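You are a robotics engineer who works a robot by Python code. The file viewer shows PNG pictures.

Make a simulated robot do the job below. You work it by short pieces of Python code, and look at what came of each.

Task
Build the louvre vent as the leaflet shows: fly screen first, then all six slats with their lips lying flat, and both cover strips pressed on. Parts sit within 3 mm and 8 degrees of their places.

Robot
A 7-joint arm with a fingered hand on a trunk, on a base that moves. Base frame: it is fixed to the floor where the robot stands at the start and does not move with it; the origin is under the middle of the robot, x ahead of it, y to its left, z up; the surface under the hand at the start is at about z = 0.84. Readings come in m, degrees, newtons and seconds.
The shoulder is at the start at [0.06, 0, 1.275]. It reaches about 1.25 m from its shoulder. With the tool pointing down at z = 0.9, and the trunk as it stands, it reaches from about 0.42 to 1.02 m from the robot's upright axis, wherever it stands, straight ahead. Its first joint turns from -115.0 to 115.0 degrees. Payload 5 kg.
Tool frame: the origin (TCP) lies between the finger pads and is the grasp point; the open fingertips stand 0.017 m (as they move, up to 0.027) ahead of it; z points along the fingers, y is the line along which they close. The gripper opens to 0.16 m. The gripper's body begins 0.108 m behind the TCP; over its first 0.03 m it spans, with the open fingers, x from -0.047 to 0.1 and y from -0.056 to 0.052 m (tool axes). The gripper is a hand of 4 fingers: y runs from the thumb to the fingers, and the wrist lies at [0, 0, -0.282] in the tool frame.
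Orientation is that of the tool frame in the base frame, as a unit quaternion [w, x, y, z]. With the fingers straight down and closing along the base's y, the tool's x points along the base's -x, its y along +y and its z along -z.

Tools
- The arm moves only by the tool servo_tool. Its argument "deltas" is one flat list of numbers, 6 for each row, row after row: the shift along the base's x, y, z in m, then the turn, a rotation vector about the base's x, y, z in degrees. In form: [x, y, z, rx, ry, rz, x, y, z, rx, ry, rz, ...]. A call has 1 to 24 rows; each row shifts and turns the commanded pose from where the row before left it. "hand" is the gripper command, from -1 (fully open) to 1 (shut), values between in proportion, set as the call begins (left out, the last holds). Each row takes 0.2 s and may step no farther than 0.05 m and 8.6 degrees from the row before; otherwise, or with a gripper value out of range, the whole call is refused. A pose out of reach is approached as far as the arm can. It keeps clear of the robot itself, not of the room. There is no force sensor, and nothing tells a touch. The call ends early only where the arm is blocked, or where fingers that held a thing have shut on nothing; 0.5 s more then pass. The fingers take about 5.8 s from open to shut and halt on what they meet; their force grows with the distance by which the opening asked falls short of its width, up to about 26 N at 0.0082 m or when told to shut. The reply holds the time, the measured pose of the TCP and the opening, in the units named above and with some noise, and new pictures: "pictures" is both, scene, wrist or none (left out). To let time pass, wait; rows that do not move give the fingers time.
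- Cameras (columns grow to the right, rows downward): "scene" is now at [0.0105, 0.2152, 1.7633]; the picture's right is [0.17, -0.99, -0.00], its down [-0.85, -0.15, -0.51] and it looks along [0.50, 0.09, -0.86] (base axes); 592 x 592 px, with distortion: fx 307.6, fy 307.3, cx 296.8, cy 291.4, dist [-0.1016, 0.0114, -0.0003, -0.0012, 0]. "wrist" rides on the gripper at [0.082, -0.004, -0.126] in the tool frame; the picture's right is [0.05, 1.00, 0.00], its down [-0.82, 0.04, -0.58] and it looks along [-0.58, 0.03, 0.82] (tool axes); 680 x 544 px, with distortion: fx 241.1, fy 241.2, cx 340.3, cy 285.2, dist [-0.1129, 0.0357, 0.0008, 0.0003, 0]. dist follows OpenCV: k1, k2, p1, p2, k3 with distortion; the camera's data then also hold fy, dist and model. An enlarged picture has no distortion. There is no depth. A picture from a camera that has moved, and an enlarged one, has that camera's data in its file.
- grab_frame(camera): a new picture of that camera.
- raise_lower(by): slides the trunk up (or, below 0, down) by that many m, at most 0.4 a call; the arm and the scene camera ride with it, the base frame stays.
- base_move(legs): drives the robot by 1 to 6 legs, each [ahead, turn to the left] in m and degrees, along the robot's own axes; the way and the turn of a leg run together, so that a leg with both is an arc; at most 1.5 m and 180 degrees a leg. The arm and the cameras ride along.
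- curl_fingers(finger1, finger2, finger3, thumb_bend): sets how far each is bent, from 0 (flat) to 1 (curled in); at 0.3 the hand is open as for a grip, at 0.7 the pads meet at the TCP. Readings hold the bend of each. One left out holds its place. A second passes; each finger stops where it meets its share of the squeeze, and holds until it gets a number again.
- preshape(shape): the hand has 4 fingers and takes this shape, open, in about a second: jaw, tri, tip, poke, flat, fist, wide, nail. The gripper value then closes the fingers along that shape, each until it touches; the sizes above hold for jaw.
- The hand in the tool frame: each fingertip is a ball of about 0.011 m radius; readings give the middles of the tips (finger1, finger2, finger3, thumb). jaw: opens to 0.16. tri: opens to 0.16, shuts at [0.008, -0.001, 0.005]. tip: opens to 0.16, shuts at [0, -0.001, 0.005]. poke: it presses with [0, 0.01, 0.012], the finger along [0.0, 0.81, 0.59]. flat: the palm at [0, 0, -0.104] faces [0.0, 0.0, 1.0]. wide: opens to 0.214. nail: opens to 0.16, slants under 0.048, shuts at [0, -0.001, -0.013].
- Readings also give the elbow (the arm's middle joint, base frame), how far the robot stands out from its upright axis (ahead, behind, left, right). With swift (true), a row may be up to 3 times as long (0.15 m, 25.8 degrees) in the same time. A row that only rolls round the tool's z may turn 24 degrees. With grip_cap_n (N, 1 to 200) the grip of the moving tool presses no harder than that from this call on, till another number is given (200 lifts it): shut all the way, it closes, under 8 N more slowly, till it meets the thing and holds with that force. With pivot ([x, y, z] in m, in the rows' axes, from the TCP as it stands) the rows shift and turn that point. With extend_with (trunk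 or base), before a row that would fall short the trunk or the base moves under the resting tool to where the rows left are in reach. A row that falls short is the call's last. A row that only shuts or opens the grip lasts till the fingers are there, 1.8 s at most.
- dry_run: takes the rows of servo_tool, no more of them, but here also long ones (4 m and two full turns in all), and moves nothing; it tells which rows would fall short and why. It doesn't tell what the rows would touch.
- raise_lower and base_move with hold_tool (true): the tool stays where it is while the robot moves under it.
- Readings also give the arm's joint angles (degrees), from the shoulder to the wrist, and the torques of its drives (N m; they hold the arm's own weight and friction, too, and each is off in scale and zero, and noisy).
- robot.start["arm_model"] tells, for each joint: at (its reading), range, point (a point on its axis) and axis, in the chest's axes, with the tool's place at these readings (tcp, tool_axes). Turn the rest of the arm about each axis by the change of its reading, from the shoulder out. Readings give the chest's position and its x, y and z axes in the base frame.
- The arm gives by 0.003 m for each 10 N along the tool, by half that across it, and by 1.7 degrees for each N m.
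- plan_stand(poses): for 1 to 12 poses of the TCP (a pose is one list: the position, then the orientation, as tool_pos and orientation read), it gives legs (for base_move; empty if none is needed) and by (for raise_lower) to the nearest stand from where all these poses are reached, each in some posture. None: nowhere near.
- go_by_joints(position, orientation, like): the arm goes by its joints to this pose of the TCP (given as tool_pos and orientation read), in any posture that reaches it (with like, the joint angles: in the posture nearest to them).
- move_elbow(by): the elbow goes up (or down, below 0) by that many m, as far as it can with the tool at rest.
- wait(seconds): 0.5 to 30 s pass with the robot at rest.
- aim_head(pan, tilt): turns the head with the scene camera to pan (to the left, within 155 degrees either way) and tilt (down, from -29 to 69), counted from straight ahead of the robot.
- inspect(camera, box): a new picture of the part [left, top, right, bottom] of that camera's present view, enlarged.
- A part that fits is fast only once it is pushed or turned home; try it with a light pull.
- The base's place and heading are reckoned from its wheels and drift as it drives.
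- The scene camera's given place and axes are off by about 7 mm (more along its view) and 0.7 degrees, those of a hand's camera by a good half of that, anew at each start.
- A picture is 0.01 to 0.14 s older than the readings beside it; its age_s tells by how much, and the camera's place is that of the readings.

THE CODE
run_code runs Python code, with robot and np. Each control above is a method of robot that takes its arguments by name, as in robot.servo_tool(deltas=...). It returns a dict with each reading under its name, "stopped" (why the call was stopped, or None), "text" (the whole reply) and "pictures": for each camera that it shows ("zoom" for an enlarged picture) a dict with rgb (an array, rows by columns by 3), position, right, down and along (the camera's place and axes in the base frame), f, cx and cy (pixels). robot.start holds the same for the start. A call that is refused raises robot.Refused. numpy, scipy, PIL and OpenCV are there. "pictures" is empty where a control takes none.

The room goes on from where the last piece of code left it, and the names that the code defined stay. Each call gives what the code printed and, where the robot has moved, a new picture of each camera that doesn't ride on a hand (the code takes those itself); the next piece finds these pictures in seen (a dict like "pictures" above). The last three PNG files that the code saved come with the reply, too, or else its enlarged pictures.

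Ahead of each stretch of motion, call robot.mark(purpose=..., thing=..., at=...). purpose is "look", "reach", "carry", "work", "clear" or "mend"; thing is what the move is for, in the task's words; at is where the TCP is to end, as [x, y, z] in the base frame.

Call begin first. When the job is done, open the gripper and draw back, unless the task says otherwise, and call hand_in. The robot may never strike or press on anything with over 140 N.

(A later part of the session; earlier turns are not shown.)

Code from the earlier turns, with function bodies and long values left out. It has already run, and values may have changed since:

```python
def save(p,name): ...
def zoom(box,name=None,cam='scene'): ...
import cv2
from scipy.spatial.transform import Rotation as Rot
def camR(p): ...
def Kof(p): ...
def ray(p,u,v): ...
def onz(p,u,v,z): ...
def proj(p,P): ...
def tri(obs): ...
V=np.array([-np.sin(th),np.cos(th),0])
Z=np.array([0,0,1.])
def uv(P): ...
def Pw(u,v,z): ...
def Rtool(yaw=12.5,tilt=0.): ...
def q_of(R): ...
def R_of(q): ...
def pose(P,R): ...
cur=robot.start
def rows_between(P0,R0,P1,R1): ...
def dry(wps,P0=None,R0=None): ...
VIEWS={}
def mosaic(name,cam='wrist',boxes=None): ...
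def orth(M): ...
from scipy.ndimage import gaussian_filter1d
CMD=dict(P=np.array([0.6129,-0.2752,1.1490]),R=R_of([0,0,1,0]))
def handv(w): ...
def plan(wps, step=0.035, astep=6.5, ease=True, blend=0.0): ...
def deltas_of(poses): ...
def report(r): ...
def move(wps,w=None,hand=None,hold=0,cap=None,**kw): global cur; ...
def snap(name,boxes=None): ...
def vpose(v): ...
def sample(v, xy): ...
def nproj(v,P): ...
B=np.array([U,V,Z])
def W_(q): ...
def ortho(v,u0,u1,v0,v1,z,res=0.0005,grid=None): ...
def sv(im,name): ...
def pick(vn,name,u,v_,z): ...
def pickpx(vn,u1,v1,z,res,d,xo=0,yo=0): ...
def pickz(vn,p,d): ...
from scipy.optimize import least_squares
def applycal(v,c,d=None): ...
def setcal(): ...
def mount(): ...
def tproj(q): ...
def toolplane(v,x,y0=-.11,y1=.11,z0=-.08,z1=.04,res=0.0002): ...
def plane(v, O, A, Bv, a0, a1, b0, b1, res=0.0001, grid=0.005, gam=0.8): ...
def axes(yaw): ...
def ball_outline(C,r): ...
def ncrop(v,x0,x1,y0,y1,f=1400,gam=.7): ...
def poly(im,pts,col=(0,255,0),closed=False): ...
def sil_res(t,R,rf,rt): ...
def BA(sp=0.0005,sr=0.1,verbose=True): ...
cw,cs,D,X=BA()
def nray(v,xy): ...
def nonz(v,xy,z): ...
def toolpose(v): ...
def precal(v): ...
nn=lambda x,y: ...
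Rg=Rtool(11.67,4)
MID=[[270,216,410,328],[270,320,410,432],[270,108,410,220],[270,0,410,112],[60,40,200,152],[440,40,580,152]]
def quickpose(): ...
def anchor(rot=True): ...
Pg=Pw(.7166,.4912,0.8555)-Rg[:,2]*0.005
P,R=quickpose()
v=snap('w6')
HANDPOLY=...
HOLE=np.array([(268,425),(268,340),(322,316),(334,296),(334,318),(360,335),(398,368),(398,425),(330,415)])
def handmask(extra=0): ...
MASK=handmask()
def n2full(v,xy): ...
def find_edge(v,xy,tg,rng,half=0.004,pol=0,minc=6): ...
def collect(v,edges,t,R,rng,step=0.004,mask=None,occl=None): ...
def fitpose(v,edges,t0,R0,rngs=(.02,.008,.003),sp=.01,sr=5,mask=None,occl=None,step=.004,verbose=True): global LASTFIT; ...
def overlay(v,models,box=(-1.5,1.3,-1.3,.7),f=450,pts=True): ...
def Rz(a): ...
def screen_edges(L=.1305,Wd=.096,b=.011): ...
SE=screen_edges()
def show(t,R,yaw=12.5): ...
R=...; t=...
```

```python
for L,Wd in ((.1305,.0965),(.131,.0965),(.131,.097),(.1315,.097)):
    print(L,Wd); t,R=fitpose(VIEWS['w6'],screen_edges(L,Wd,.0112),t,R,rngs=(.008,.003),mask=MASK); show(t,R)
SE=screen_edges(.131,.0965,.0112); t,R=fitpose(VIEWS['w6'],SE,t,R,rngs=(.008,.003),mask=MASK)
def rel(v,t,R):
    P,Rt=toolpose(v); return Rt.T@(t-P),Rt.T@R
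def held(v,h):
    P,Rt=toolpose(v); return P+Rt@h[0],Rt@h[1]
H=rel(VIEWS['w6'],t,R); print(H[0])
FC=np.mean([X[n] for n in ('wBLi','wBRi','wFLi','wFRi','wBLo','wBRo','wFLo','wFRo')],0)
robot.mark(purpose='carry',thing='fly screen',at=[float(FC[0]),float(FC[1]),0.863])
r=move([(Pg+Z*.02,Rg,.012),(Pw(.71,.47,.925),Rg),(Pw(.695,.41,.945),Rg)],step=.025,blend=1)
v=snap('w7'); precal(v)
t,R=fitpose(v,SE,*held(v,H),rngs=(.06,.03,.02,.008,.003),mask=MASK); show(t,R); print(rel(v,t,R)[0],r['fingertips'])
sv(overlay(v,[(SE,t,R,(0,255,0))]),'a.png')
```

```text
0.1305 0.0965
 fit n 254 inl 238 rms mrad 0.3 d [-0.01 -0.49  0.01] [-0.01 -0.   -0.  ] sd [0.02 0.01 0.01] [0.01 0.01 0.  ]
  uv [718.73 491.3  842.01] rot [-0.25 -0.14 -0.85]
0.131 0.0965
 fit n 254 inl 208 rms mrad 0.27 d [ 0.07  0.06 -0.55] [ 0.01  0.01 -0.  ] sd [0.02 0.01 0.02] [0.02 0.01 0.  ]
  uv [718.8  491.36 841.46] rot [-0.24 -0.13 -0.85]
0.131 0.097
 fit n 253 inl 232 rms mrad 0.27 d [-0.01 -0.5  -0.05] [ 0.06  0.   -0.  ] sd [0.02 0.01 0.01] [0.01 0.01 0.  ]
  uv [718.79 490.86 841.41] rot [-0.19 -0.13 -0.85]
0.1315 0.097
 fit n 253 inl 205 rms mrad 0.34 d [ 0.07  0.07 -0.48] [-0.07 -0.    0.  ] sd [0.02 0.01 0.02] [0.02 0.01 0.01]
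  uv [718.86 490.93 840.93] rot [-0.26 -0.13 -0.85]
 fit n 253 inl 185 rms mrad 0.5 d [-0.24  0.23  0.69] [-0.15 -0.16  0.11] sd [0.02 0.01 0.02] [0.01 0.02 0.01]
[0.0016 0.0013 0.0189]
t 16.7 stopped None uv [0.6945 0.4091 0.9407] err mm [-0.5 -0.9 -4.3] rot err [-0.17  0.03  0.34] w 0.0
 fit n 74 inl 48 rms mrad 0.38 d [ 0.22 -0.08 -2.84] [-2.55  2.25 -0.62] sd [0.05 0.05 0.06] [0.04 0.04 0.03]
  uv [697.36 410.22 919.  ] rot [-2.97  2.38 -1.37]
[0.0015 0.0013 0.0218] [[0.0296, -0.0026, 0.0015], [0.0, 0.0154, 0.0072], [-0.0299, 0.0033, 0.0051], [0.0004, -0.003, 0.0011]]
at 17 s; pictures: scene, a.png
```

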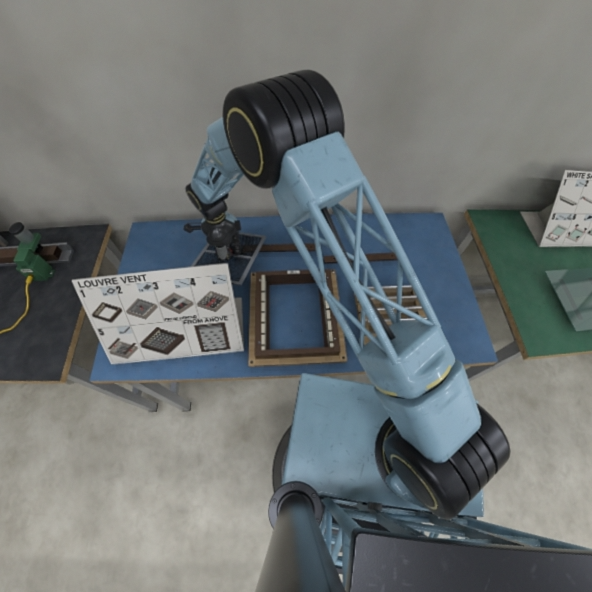

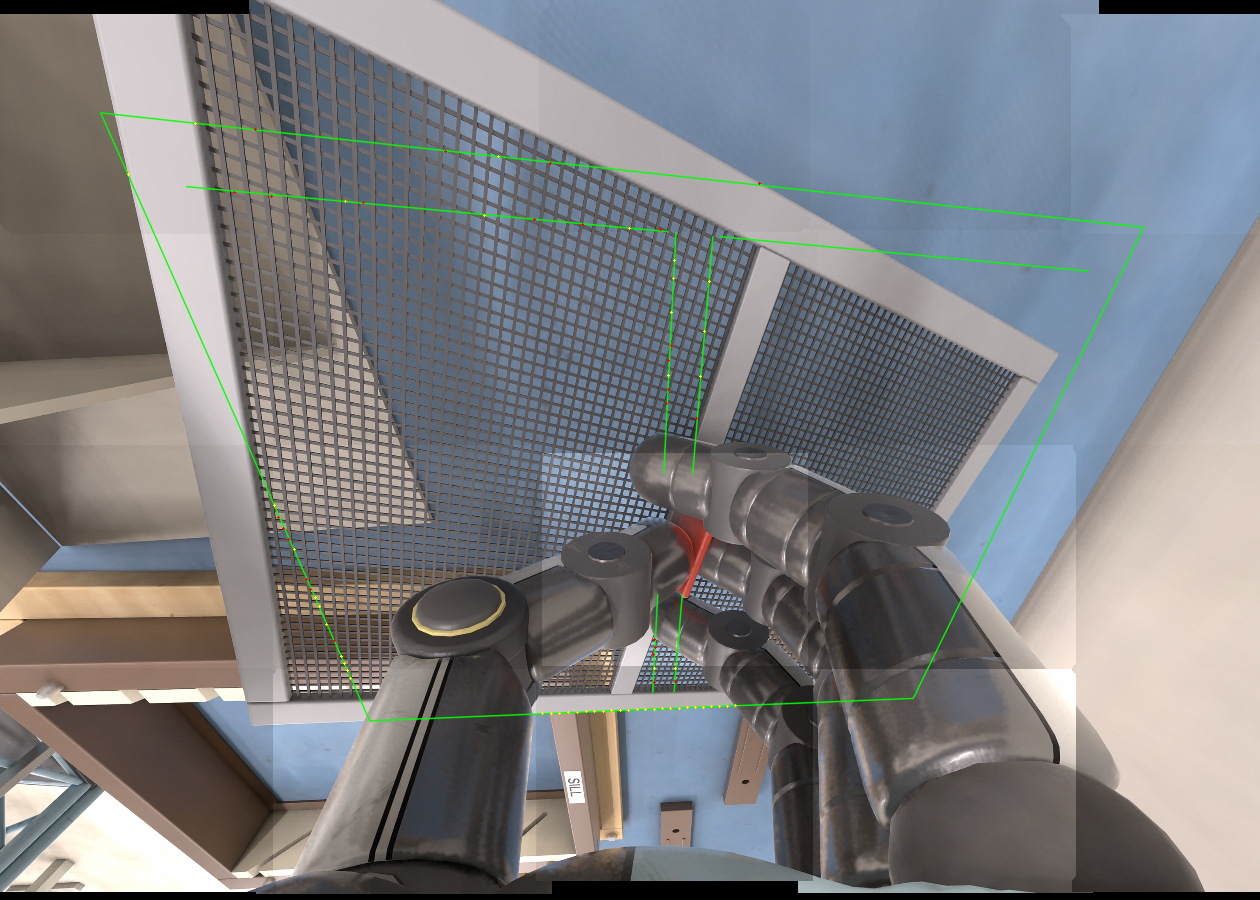

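```python
print(cur['text'])
def o2n(x,y,box=(-1.5,1.3,-1.3,.7),f=450): return np.array([x/f+box[0],y/f+box[2]])
def pnp(v,obj,ip,t0,R0):
    obj=np.array(obj,float);ip=np.array(ip)
    s=least_squares(lambda x:np.r_[(nproj(v,t0+x[:3]+obj@(R0@Rot.from_rotvec(x[3:]).as_matrix()).T)-ip).ravel()*1000,x[:3]/.02,x[3:]/.5],np.zeros(6))
    print('pnp res',np.round(s.fun[:-6],1)); return t0+s.x[:3],R0@Rot.from_rotvec(s.x[3:]).as_matrix()
v=VIEWS['w7']; SE=screen_edges(.131,.097,.0113)
t,R=pnp(v,[(.131,.097,0),(-.131,-.097,0),(-.005,.0857,0),(.005,.0857,0),(-.005,-.0857,0),(.005,-.0857,0)],[o2n(1058,355),o2n(249,725),o2n(760,246),o2n(792,260),o2n(610,694),o2n(632,694)],*held(v,H))
t,R=fitpose(v,SE,t,R,rngs=(.02,.008,.003),mask=MASK); show(t,R); h=rel(v,t,R); print(h[0]); print(h[1])
print('tab corners in tool',[np.round((h[0]+h[1]@np.array(q))*1000,1) for q in ((0,.016,0),(0,.016,.02),(0,-.016,.02),(0,-.016,0))])
print('tips in screen frame',np.round((np.array(cur['fingertips'])-h[0])@h[1]*1000,1))
print('corners',np.round((t+np.array([(a*.131,b*.097,0) for a in (1,-1) for b in (1,-1)])@R.T)@B.T*1000))
sv(overlay(v,[(SE,t,R,(0,255,0))]),'a.png')
im,f=ncrop(v,-.35,.35,-.4,.25)
for C,r_ in zip(cur['fingertips'],(.011,.011,.011,.0126)): poly(im,f(ball_outline(np.array(C),r_)))
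sv(im,'b.png'); zoom([180,210,280,310],'c.png')
```

```text
t: 16.7
tool_pos: [0.5895, 0.5497, 0.9407]
orientation: [0.023, 0.629, 0.777, 0.026]
width: 0.0
shape: jaw
bend: [0.75, 0.67, 0.72, 0.73]
fingertips: [[0.0296, -0.0026, 0.0015], [0.0, 0.0154, 0.0072], [-0.0299, 0.0033, 0.0051], [0.0004, -0.003, 0.0011]]
joint angles: [-44.4, 51.9, 3.7, 88.5, -8.9, 36.7, 41.7]
joint torques: [-0.28, -47.99, -0.21, -11.49, -0.12, -0.07, -0.48]
elbow: [0.3573, 0.2956, 1.5481]
joints allow a turn about the tool's z of: [180.0, -250.0]
trunk travel left (down, up): [-0.63, 0.36]
robot x, y, heading: [0.0025, 0.0023, -0.0]
stands out: [0.655, 0.31, 0.652, 0.35]
chest position: [-0.0005, -0.0001, 1.2752]
chest axes: [[1.0, 0.0001, -0.0002], [-0.0001, 1.0, -0.0004], [0.0002, 0.0004, 1.0]]
head pan, tilt: [9.8, 59.4]
pnp res [-0.1 -0.2  0.8  0.1  3.4 -1.  -3.1  0.5  0.5  1.  -2.2  0.1]
 fit n 225 inl 203 rms mrad 0.33 d [-0.14 -0.13  0.02] [0.45 0.15 0.29] sd [0.02 0.01 0.02] [0.01 0.01 0.01]
  uv [698.98 409.96 920.47] rot [ -1.8   14.54 -15.98]
[0.0012 0.003  0.0204]
[[-0.2654  0.9641 -0.0059]
 [ 0.9131  0.2533  0.3194]
 [ 0.3094  0.0794 -0.9476]]
tab corners in tool [array([16.6,  7.1, 21.7]), array([16.5, 13.5,  2.7]), array([-14.3,   5.4,   0.2]), array([-14.2,  -1. ,  19.1])]
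tips in screen frame [[-18.5  24.4  16. ]
 [  7.5   0.9  16.5]
 [  3.8 -31.2  14.8]
 [-11.3  -3.9  16.4]]
corners [[847. 467. 882.]
 [795. 281. 895.]
 [603. 539. 946.]
 [551. 353. 959.]]
at 17 s; pictures: a.png, b.png, c.png
```

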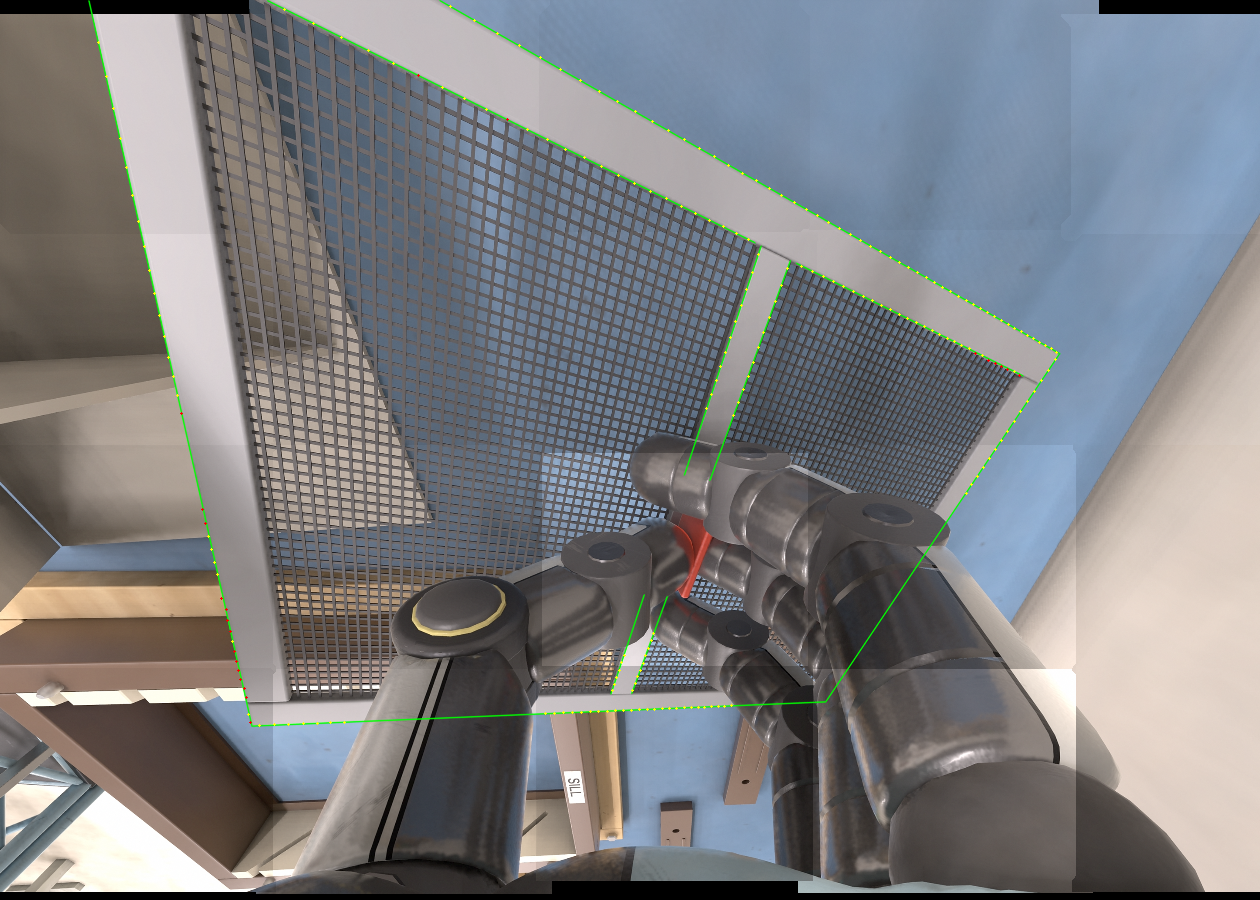

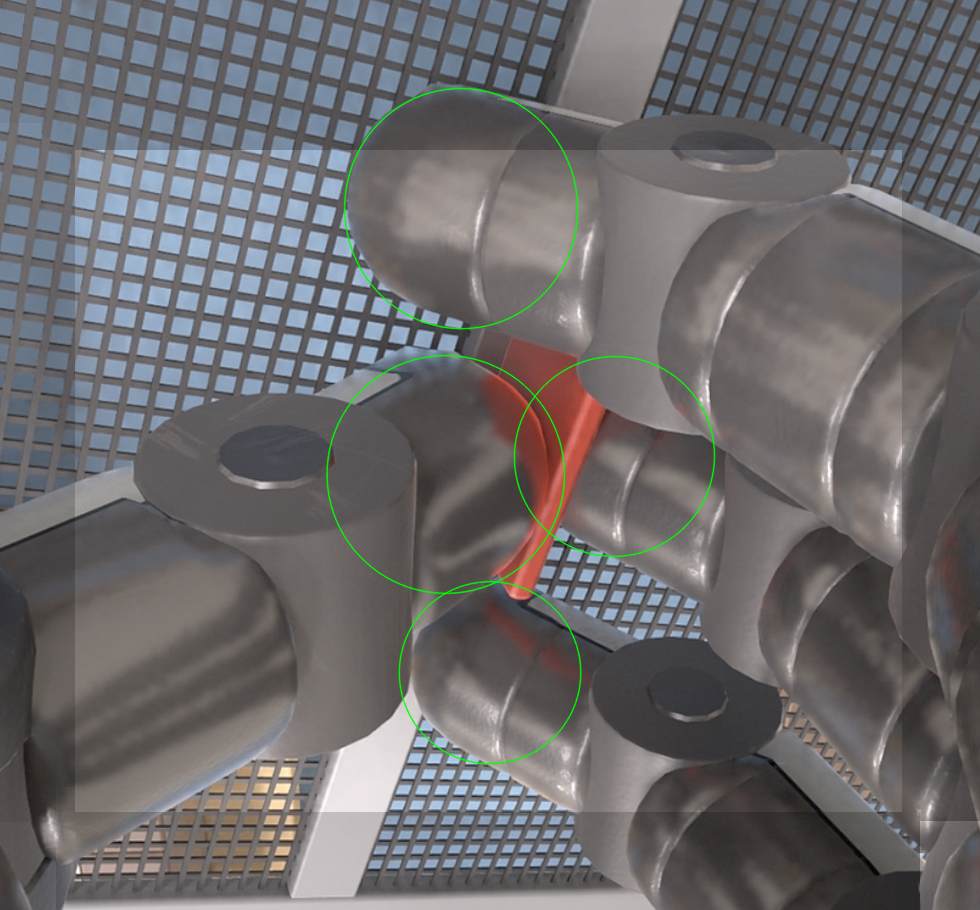

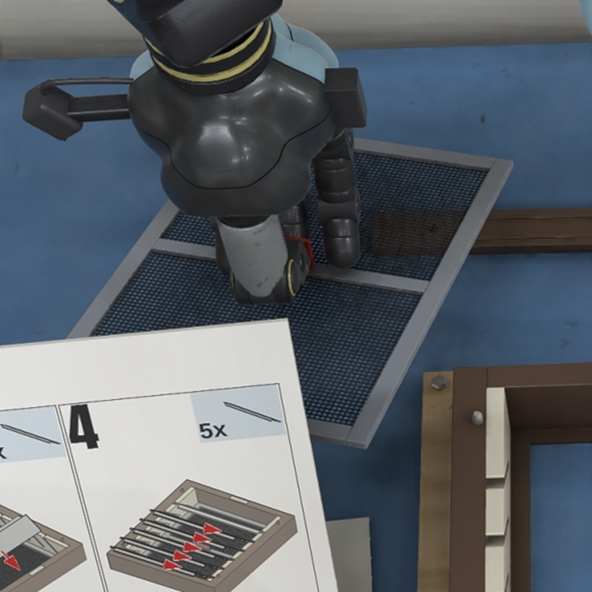

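```python
def frame_edges():
    E=[]
    for s in (1,-1):
        E+=[((s*.1475,-.125,0),(s*.1475,.125,0)),((-.145,s*.1275,0),(.145,s*.1275,0))]
        segs=[(.0727,.1325)]+[(.0727-.037*k,.065-.037*(k-1)) for k in range(1,6)]+[(-.1325,.065-.185)]
        for a0,a1 in segs:
            E+=[((a0+.002,s*.108,0),(a1-.002,s*.108,0),(0,-s,0)),((a0+.002,s*.098,0),(a1-.002,s*.098,0),(0,s,0)),((a0,s*.099,0),(a0,s*.107,0),(1,0,0))]
        E+=[((.1325,s*.099,0),(.1325,s*.107,0),(-1,0,0))]
    return E
FE=frame_edges()
Ft,FR=fitpose(VIEWS['w2'],FE,FC,Rz(12.85),rngs=(.008,.004,.002),mask=handmask(40),step=.003); show(Ft,FR)
sv(overlay(VIEWS['w2'],[(FE,Ft,FR,(0,255,0))],box=(-1.8,.1,-1.1,.2),f=650),'b.png')
FYAW=12.5+Rot.from_matrix(Rz(12.5).T@FR).as_rotvec(degrees=True)[2]; FR0=Rz(FYAW); Ft0=Ft.copy()
H=h
def tool_for(t,R,h):
    Rt=R@h[1].T; return t-Rt@h[0],Rt
anchor()
P3,R3=tool_for(Ft0+Z*.025,FR0,H)
r=move([(Pw(.665,.29,.955),R3),(Pw(.56,.2,.945),R3),(P3,R3)],step=.028,astep=4,blend=1.5)
v=snap('w8'); precal(v); print(r['fingertips'],r['bend'])
t,R=fitpose(v,SE,*held(v,H),rngs=(.06,.03,.02,.008,.003),mask=MASK); show(t,R); print(rel(v,t,R)[0])
sv(overlay(v,[(SE,t,R,(0,255,0)),(FE,Ft0,FR0,(255,0,255))]),'a.png')
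```

```text
fit n 351 inl 305 rms mrad 0.34 d [1.13 0.39 3.16] [-0.09 -0.96  0.1 ] sd [0.03 0.01 0.12] [0.01 0.04 0.01]
  uv [498.88 187.6  890.48] rot [-0.09 -0.96  0.45]
anchor [-0.5 -1.  -4.3] [-0.21  0.01  0.29]
t 20.2 stopped None uv [0.4919 0.1827 0.9339] err mm [ 1.7 -1.3  0. ] rot err [-0.14  0.08 -0.22] w 0.0
[[0.0296, -0.0026, 0.0015], [0.0, 0.0154, 0.0072], [-0.0299, 0.0033, 0.0051], [0.0004, -0.003, 0.0011]] [0.75, 0.67, 0.72, 0.72]
 fit n 233 inl 183 rms mrad 0.41 d [-0.03 -0.21 -0.43] [ 0.13 -0.35  0.27] sd [0.01 0.01 0.02] [0.01 0.01 0.01]
  uv [499.69 186.8  914.35] rot [-0.02 -0.47  0.57]
[0.001  0.0028 0.0208]
at 20 s; pictures: scene, b.png, a.png
```

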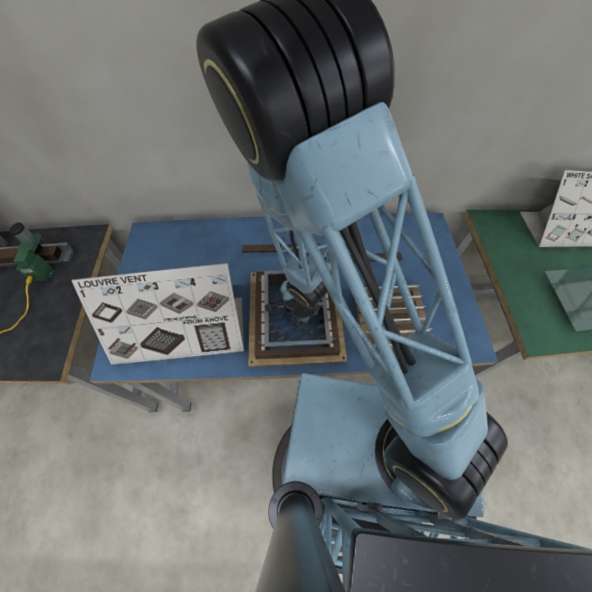

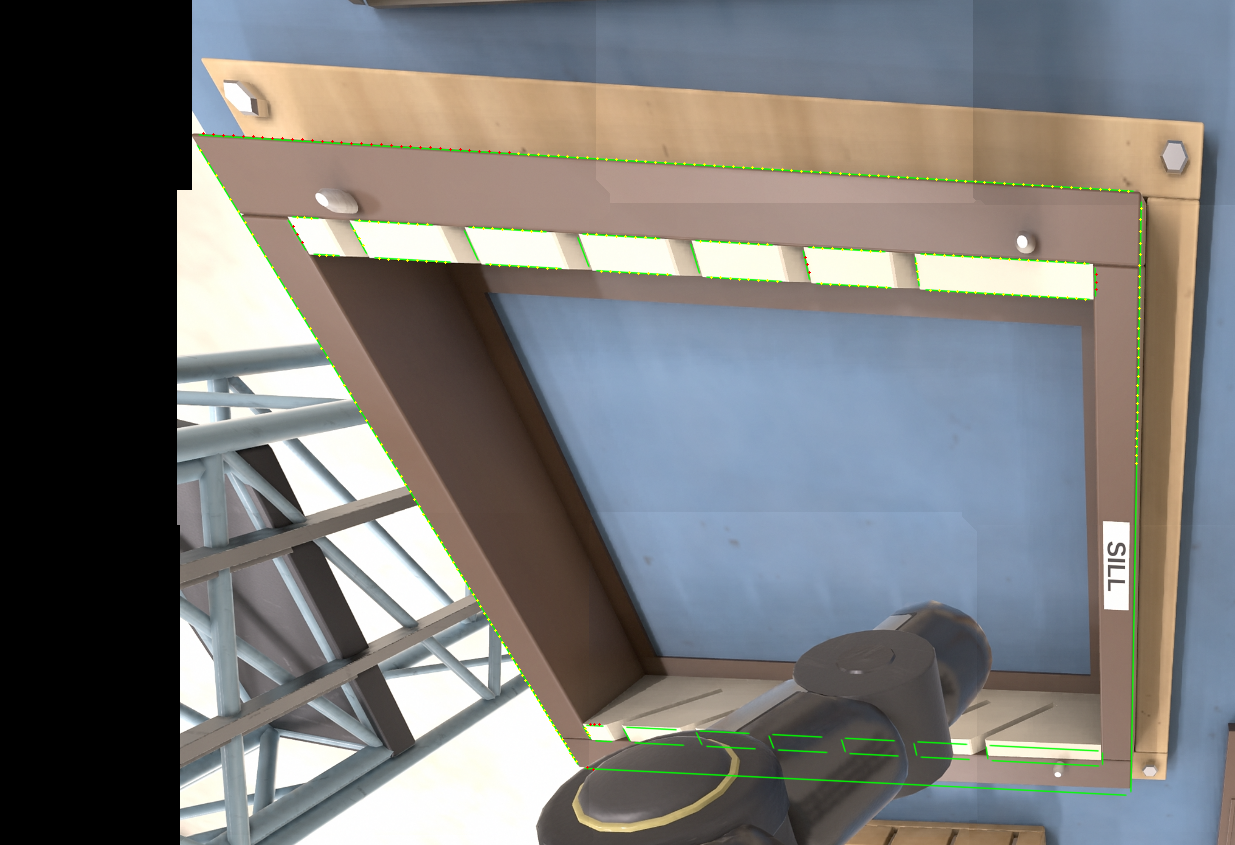

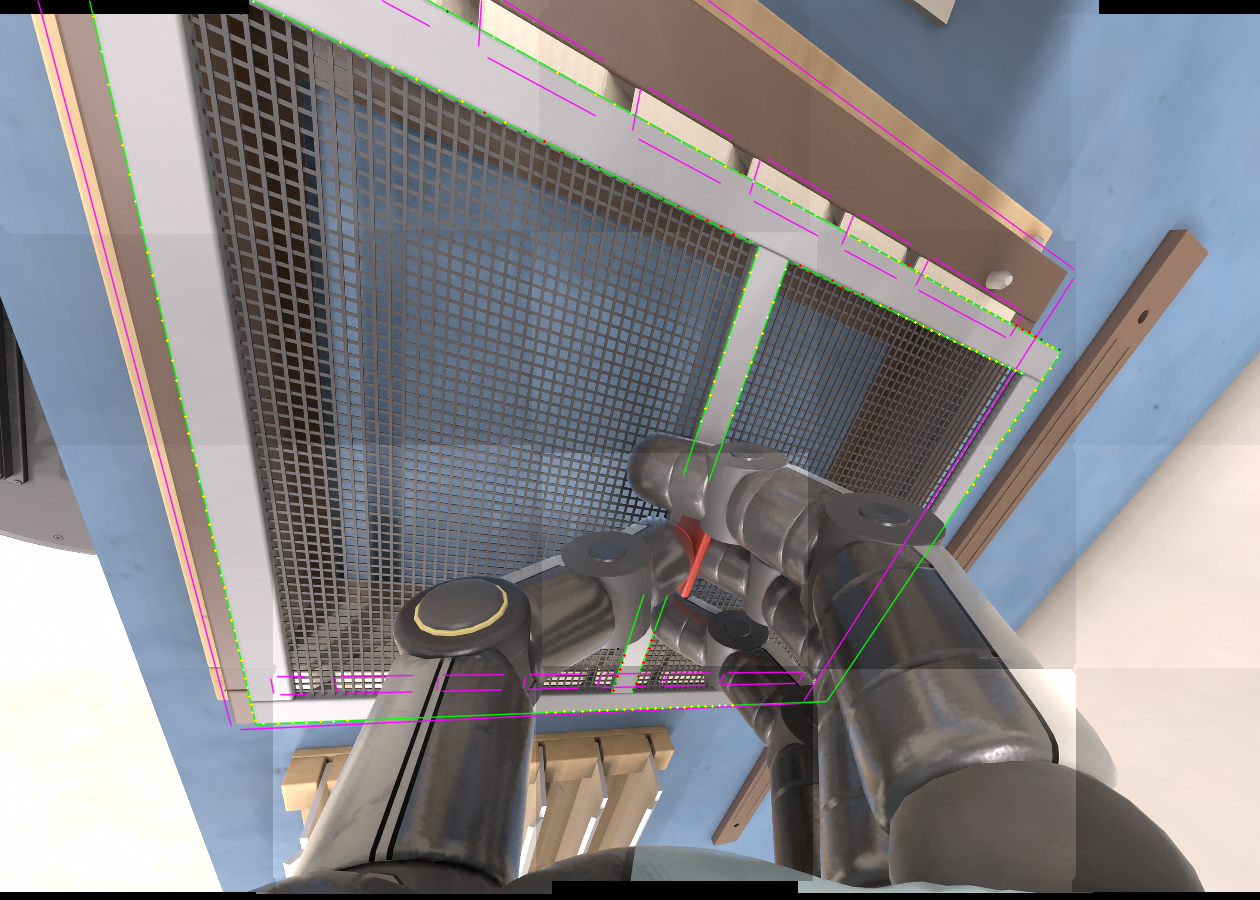

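```python
d=(X['wBLi']+X['wBRi']+X['wBLo']+X['wBRo']-X['wFLi']-X['wFRi']-X['wFLo']-X['wFRo']); d2=(X['wBLi']+X['wFLi']+X['wBLo']+X['wFLo']-X['wBRi']-X['wFRi']-X['wBRo']-X['wFRo'])
print(np.degrees(np.arctan2(d[1],d[0])),np.degrees(np.arctan2(d2[1],d2[0]))-90)
FYAW=12.9; FR0=Rz(FYAW); Ft0=FC.copy(); print(uv(FC))
for n in X:
    if n[0] in 'wok': print(n,np.round((X[n]-FC)@FR0*1000,2))
def edge_offsets(v,edges,t,R,rng=.004,mask=None):
    ob=collect(v,edges,t,R,rng,.002,mask); out={}
    for q,m,n,ei in ob:
        o,dd=nray(v,m); nz=R[:,2]; p=o+dd*(((t+R@q)-o)@nz)/(dd@nz); dl=R.T@(p-t)
        ax=1 if abs(edges[ei][0][1]-edges[ei][1][1])<1e-9 else 0
        out.setdefault((ax,round(q[ax]*1000,1)),[]).append(dl[ax]*1000)
    return {k:(round(float(np.median(x)),2),len(x)) for k,x in sorted(out.items())}
print(edge_offsets(VIEWS['w2'],FE,Ft0,FR0)); print(edge_offsets(VIEWS['s0'],FE,Ft0,FR0,.0012)); print(edge_offsets(VIEWS['w8'],FE,Ft0,FR0,.008,MASK))
sv(plane(VIEWS['w8'],Ft0,-FR0[:,1],FR0[:,0],-.15,.15,-.17,.17,.0003,.02),'a.png')
mosaic('s8','scene',[[245,262,300,317],[295,262,350,317],[245,312,300,367],[295,312,350,367]]); precal(VIEWS['s8'])
sv(plane(VIEWS['s8'],Ft0,-FR0[:,1],FR0[:,0],-.15,.15,-.17,.17,.0004,.02),'b.png')
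```

```text
12.917372256478604 12.970555725084353
[0.4977 0.1872 0.8873]
k1Ri [ 72.35 -97.93  -0.12]
k1Ro [  72.28 -107.82   -0.16]
oBL [147.54 127.57  -0.09]
oBR [ 147.44 -127.18    0.2 ]
oFL [-147.13  127.48   -0.63]
oFR [-147.19 -127.14   -0.24]
wBLi [132.    97.83   0.22]
wBLo [131.93 107.96  -0.04]
wBRi [132.35 -97.79   0.39]
wBRo [ 132.22 -107.84    0.26]
wFLi [-132.28   98.01   -0.38]
wFLo [-132.16  108.07   -0.32]
wFRi [-132.07  -98.06   -0.12]
wFRo [-131.99 -108.18   -0.  ]
{(0, np.float64(-147.5)): (-147.15, 125), (0, np.float64(-132.5)): (-131.9, 6), (0, np.float64(-112.3)): (-112.16, 6), (0, np.float64(-75.3)): (-75.17, 5), (0, np.float64(-38.3)): (-38.26, 3), (0, np.float64(-1.3)): (-1.37, 3), (0, np.float64(35.7)): (35.52, 3), (0, np.float64(72.7)): (72.41, 6), (0, np.float64(132.5)): (132.37, 6), (0, np.float64(147.5)): (147.67, 125), (1, np.float64(-127.5)): (-127.34, 66), (1, np.float64(-108.0)): (-107.98, 53), (1, np.float64(-98.0)): (-97.84, 54), (1, np.float64(98.0)): (98.22, 91), (1, np.float64(108.0)): (108.33, 91), (1, np.float64(127.5)): (127.57, 145)}
{(0, np.float64(-147.5)): (-147.45, 125), (0, np.float64(-132.5)): (-131.59, 6), (0, np.float64(-112.3)): (-113.11, 6), (0, np.float64(-75.3)): (-76.11, 6), (0, np.float64(-38.3)): (-39.16, 6), (0, np.float64(-1.3)): (-2.18, 6), (0, np.float64(35.7)): (34.82, 6), (0, np.float64(72.7)): (71.93, 6), (0, np.float64(132.5)): (132.96, 6), (0, np.float64(147.5)): (148.12, 125), (1, np.float64(-127.5)): (-127.46, 145), (1, np.float64(-108.0)): (-107.73, 91), (1, np.float64(-98.0)): (-97.57, 91), (1, np.float64(98.0)): (98.14, 91), (1, np.float64(108.0)): (108.33, 91), (1, np.float64(127.5)): (128.2, 145)}
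{(0, np.float64(-147.5)): (-146.51, 17), (0, np.float64(-112.3)): (-111.71, 3), (0, np.float64(-75.3)): (-74.71, 2), (0, np.float64(-38.3)): (-37.98, 2), (0, np.float64(-1.3)): (-1.29, 5), (0, np.float64(35.7)): (35.55, 5), (0, np.float64(72.7)): (72.05, 1), (0, np.float64(132.5)): (132.68, 1), (0, np.float64(147.5)): (147.71, 39), (1, np.float64(-127.5)): (-129.04, 81), (1, np.float64(-108.0)): (-108.18, 28), (1, np.float64(-98.0)): (-99.26, 23), (1, np.float64(108.0)): (108.1, 74), (1, np.float64(127.5)): (127.58, 86)}
at 20 s; pictures: a.png, b.png
```

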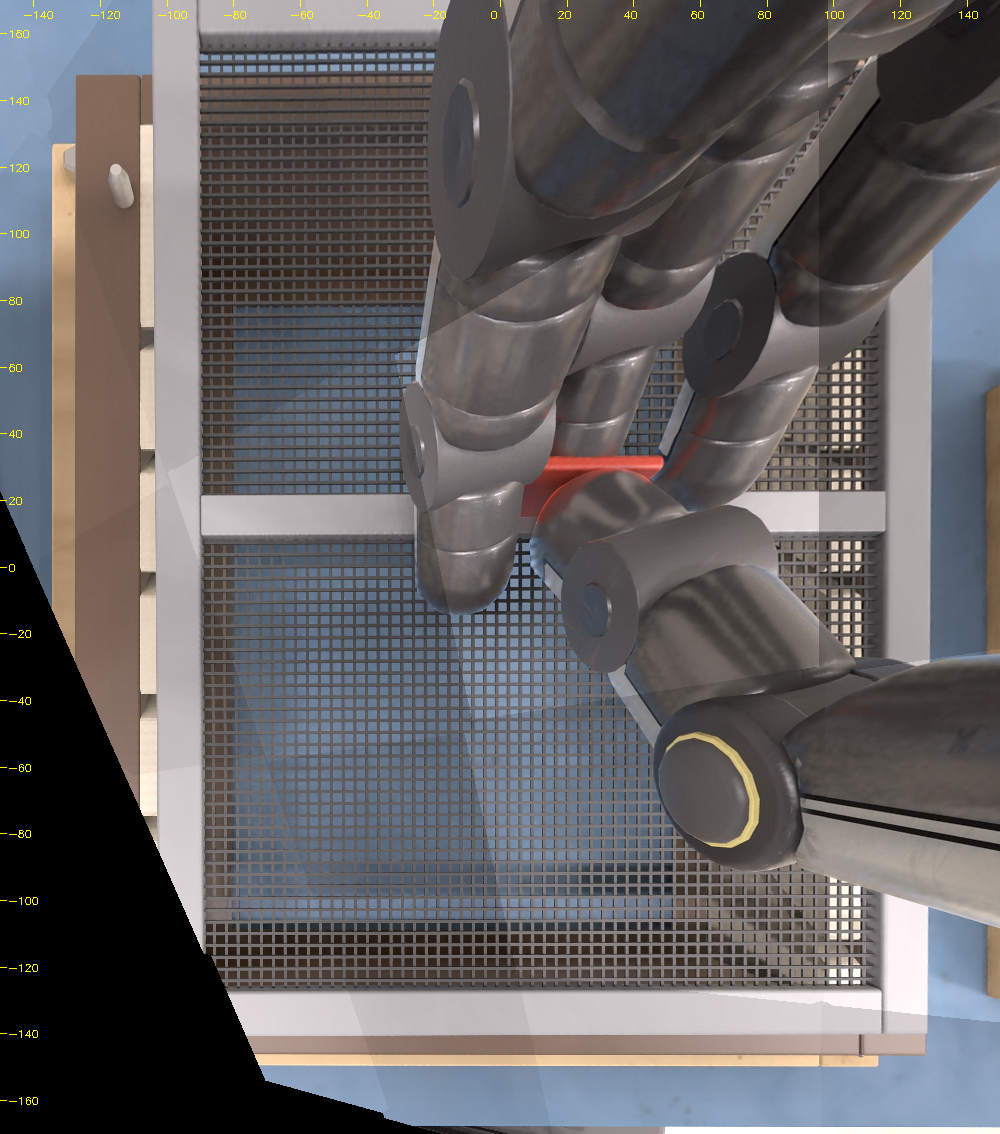

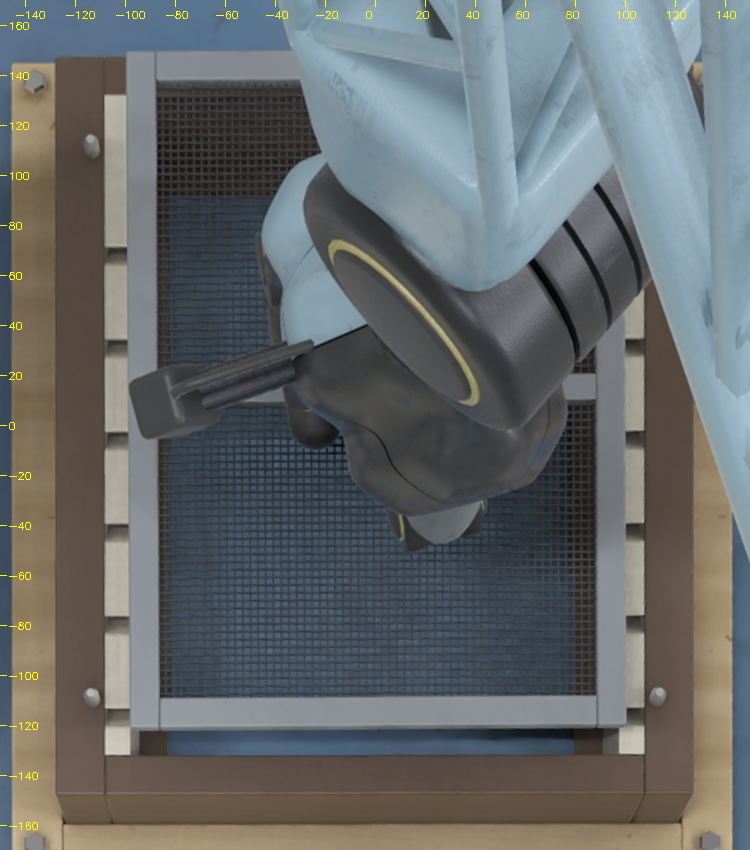

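```python
def frame_edges():
    E=[]
    for s in (1,-1):
        E+=[((s*.1473,-.125,0),(s*.1473,.125,0)),((-.145,s*.1274,0),(.145,s*.1274,0))]
        segs=[(.0724,.1322)]+[(.0724-.03692*k,.065-.03692*(k-1)) for k in range(1,6)]+[(-.1321,.065-.1846)]
        for a0,a1 in segs:
            E+=[((a0+.002,s*.1081,0),(a1-.002,s*.1081,0),(0,-s,0)),((a0+.002,s*.098,0),(a1-.002,s*.098,0),(0,s,0)),((a0,s*.099,0),(a0,s*.107,0),(1,0,0))]
        E+=[((.1322,s*.099,0),(.1322,s*.107,0),(-1,0,0))]
    return E
FE=frame_edges(); SE=screen_edges(.1306,.0965,.0112)
def boxoccl(*boxes):
    def f(v,P):
        o,_=vpose(v); hit=np.zeros(len(P),bool)
        for t,R,lo,hi in boxes:
            o_=R.T@(o-t); d=(P-o)@R; d=np.where(np.abs(d)<1e-9,1e-9,d)
            t0=(np.array(lo)-o_)/d;t1=(np.array(hi)-o_)/d; a=np.minimum(t0,t1).max(1); b=np.maximum(t0,t1).min(1)
            hit|=(a<b)&(a<.995)&(b>0)
        return hit
    return f
def in_frame(t,R,Ft,FR,label=''):
    a=FR.T@(t-Ft); b=Rot.from_matrix(FR.T@R).as_rotvec(degrees=True); print(label,'in frame mm',np.round(a*1000,2),'deg',np.round(b,2)); return a,FR.T@R
def screen_check(v):
    global H
    t,R=fitpose(v,SE,*held(v,H),rngs=(.03,.012,.005,.003),mask=MASK); H=rel(v,t,R); print('H',H[0])
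    Ft,FR=fitpose(v,FE,Ft0,FR0,rngs=(.012,.006,.003),sp=.0003,sr=.05,mask=MASK,occl=boxoccl((t,R,(-.131,-.097,-.003),(.131,.097,0))),step=.003)
    sv(overlay(v,[(SE,t,R,(0,255,0)),(FE,Ft,FR,(255,0,255))]),'a.png')
    return in_frame(t,R,Ft,FR)
def correct(a,Ra,goal,Rgoal=np.eye(3)):
    # tool command that brings a held part from pose (a,Ra) in the frame to (goal,Rgoal)
    dR=FR0@Rgoal@Ra.T@FR0.T; p=Ft0+FR0@a
    return Ft0+FR0@np.array(goal)+dR@(CMD['P']-p), dR@CMD['R']
a,Ra=screen_check(VIEWS['w8'])
r=move([correct(a,Ra,[0,0,.008])],step=.008)
v=snap('w9'); precal(v); a,Ra=screen_check(v)
```

```text
fit n 231 inl 186 rms mrad 0.39 d [-0.19  0.2   0.13] [ 0.02 -0.36  0.31] sd [0.01 0.01 0.01] [0.01 0.01 0.01]
H [0.0015 0.0029 0.0202]
 fit n 187 inl 141 rms mrad 0.34 d [ 0.32  0.23 -0.68] [-0.04 -0.3  -0.08] sd [0.08 0.02 0.09] [0.03 0.04 0.02]
 in frame mm [ 1.6  -0.26 28.26] deg [-0.1  -0.17  0.28]
t 21.3 stopped None uv [0.4907 0.1828 0.9122] err mm [ 2.1 -1.4 -1.4] rot err [-0.42  0.06  0.19] w 0.0
 fit n 221 inl 189 rms mrad 0.5 d [-0.04 -0.27  0.15] [-0.06 -0.27  0.23] sd [0.02 0.01 0.02] [0.02 0.01 0.01]
H [0.0012 0.0029 0.0201]
 fit n 278 inl 236 rms mrad 0.48 d [-0.63  0.37 -1.03] [ 0.1   0.04 -0.14] sd [0.03 0.02 0.01] [0.01 0.01 0.01]
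 in frame mm [ 0.93 -0.39  8.25] deg [-0.47 -0.54  0.46]
at 21 s; pictures: scene, a.png
```

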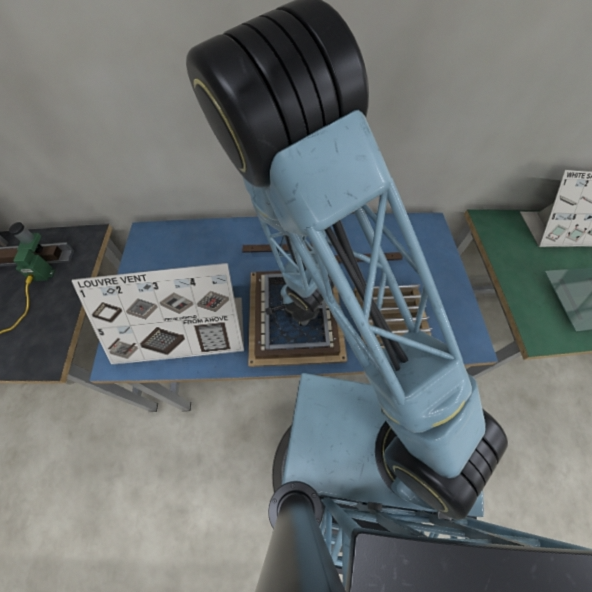

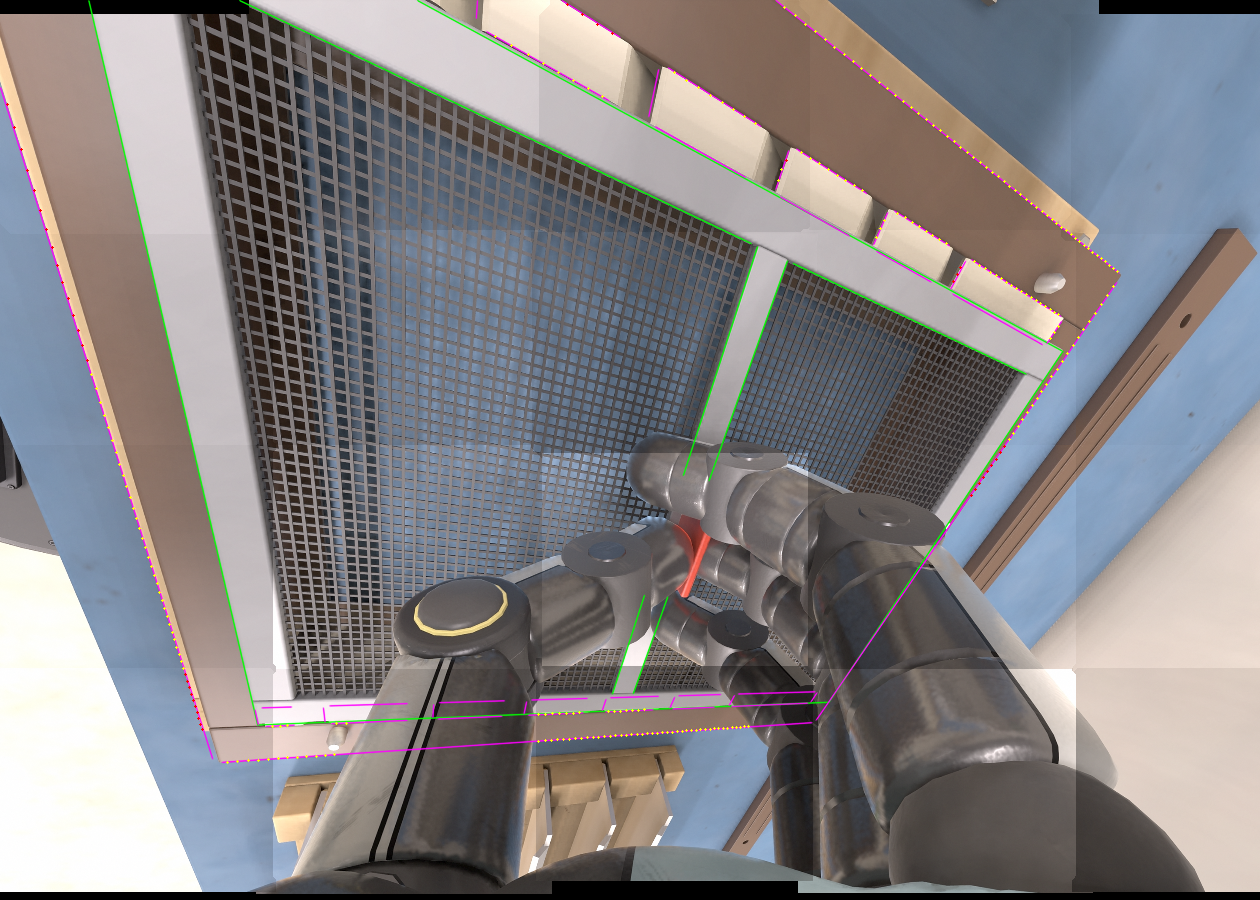

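```python
FE=[e for e in frame_edges() if not (e[0][0]==-.1473 and e[1][0]==-.1473)]
a,Ra=screen_check(VIEWS['w9'])
P1,R1=correct(a,Ra,[0,0,.0055]); 
r=move([(P1,R1,.0015),(P1-Z*.006,R1,.003),(P1-Z*.022,R1,.008)],ease=False)
v=snap('w10'); precal(v); a,Ra=screen_check(v); print(r['joint torques'],r['fingertips'])
```

```text
fit n 221 inl 189 rms mrad 0.5 d [-0.  0. -0.] [ 0.  0. -0.] sd [0.02 0.01 0.02] [0.02 0.01 0.01]
H [0.0012 0.0029 0.0201]
 fit n 213 inl 191 rms mrad 0.3 d [-0.63  0.26 -0.98] [ 0.19  0.08 -0.11] sd [0.11 0.03 0.03] [0.02 0.01 0.01]
 in frame mm [ 0.93 -0.26  8.21] deg [-0.55 -0.58  0.42]
t 23.0 stopped None uv [0.4889 0.1847 0.8884] err mm [ 1.   0.3 -0.6] rot err [ 0.12  0.36 -0.21] w 0.0
 fit n 229 inl 166 rms mrad 0.49 d [ 0.93  0.1  -0.76] [ 0.75 -1.82  0.57] sd [0.03 0.02 0.02] [0.02 0.02 0.01]
H [0.0011 0.0035 0.0211]
 fit n 304 inl 297 rms mrad 0.4 d [-1.17  0.26  0.08] [-0.06 -0.28  0.  ] sd [0.03 0.01 0.01] [0.01 0.01 0.  ]
 in frame mm [  0.83   0.76 -17.61] deg [ 1.53 -1.11  0.14]
[-0.44, -33.88, -3.17, -2.41, 0.04, -0.45, -0.42] [[0.0296, -0.0026, 0.0015], [0.0, 0.0154, 0.0072], [-0.0302, -0.0029, 0.0023], [0.0, -0.0037, 0.0017]]
at 23 s; pictures: scene, a.png
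```

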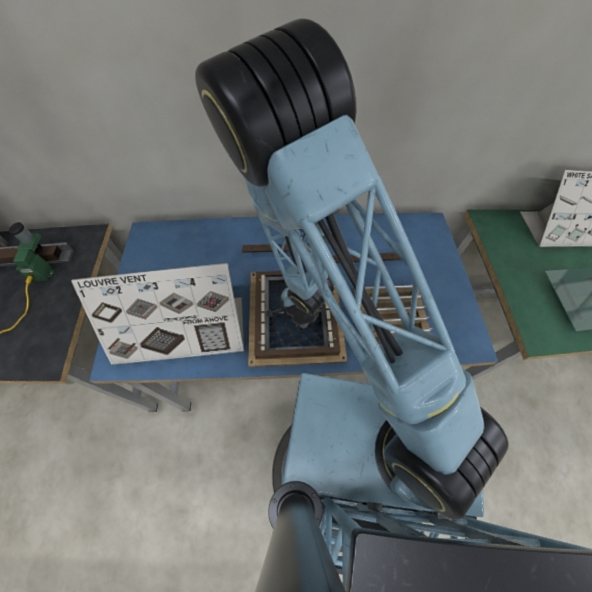

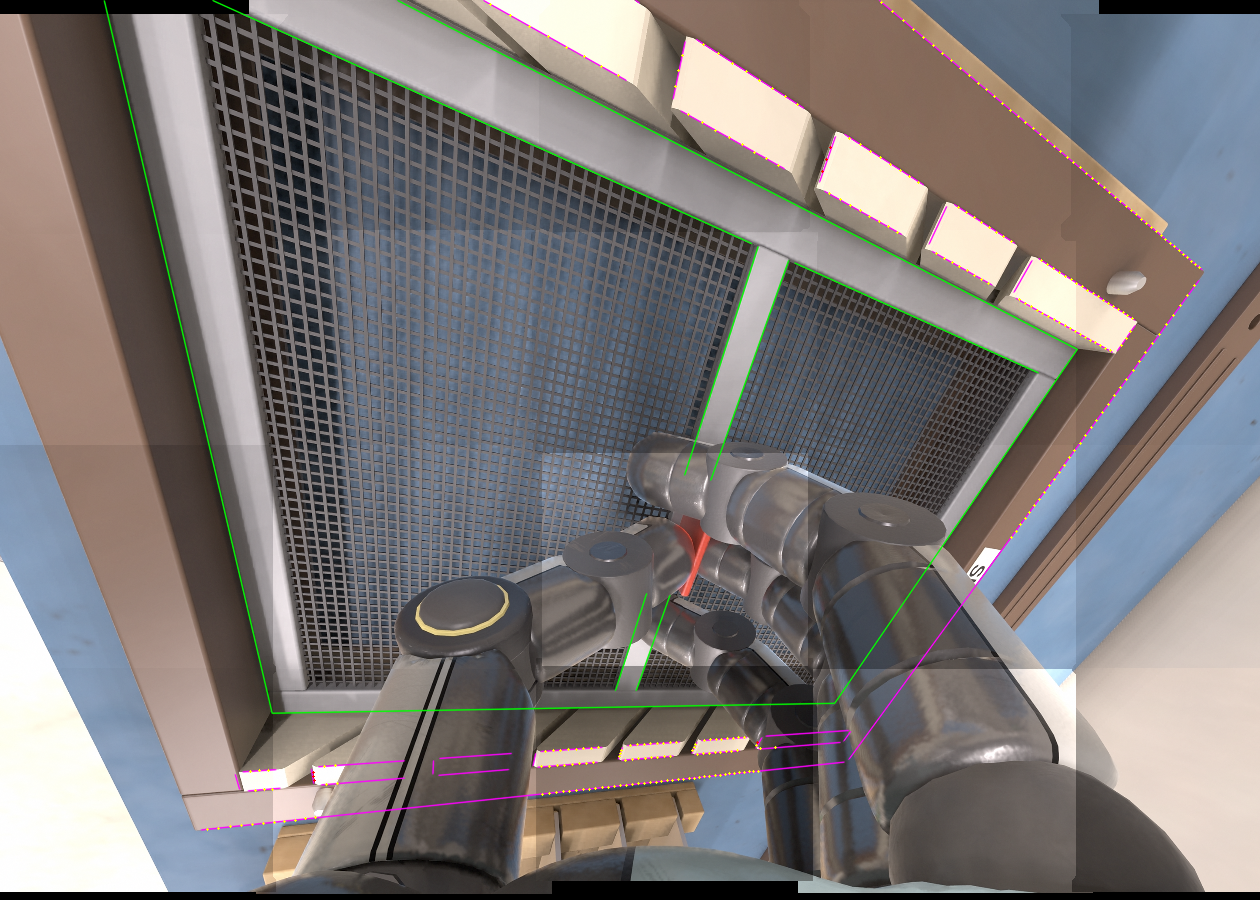

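```python
P1,R1=correct(a,Ra,[0.0005,0,-.0448],Rot.from_rotvec([.7,-.5,0.1],degrees=True).as_matrix())
r=move([(P1,R1,.007)])
v=snap('w11'); precal(v); a,Ra=screen_check(v); print(r['joint torques'],r['fingertips'])
```

```text
t 24.4 stopped None uv [0.4887 0.184  0.8644] err mm [1.  0.1 2.4] rot err [-0.27 -0.36 -0.2 ] w 0.0
 fit n 228 inl 191 rms mrad 0.51 d [0.11 0.61 0.18] [-0.62  1.43 -0.37] sd [0.02 0.01 0.02] [0.02 0.02 0.01]
H [0.0016 0.0038 0.021 ]
 fit n 252 inl 217 rms mrad 0.39 d [ 2.81  1.1  -0.43] [-0.13  0.06 -0.17] sd [0.12 0.02 0.02] [0.01 0.01 0.01]
 in frame mm [ -3.18  -0.04 -43.95] deg [-0.23 -0.08  0.05]
[-1.53, -33.66, -4.4, -0.33, -0.08, -0.25, -0.18] [[0.0307, -0.0044, 0.0008], [0.0, 0.0154, 0.0072], [-0.0301, -0.0064, 0.0008], [-0.0009, -0.0038, 0.0014]]
at 24 s; pictures: scene, a.png
```

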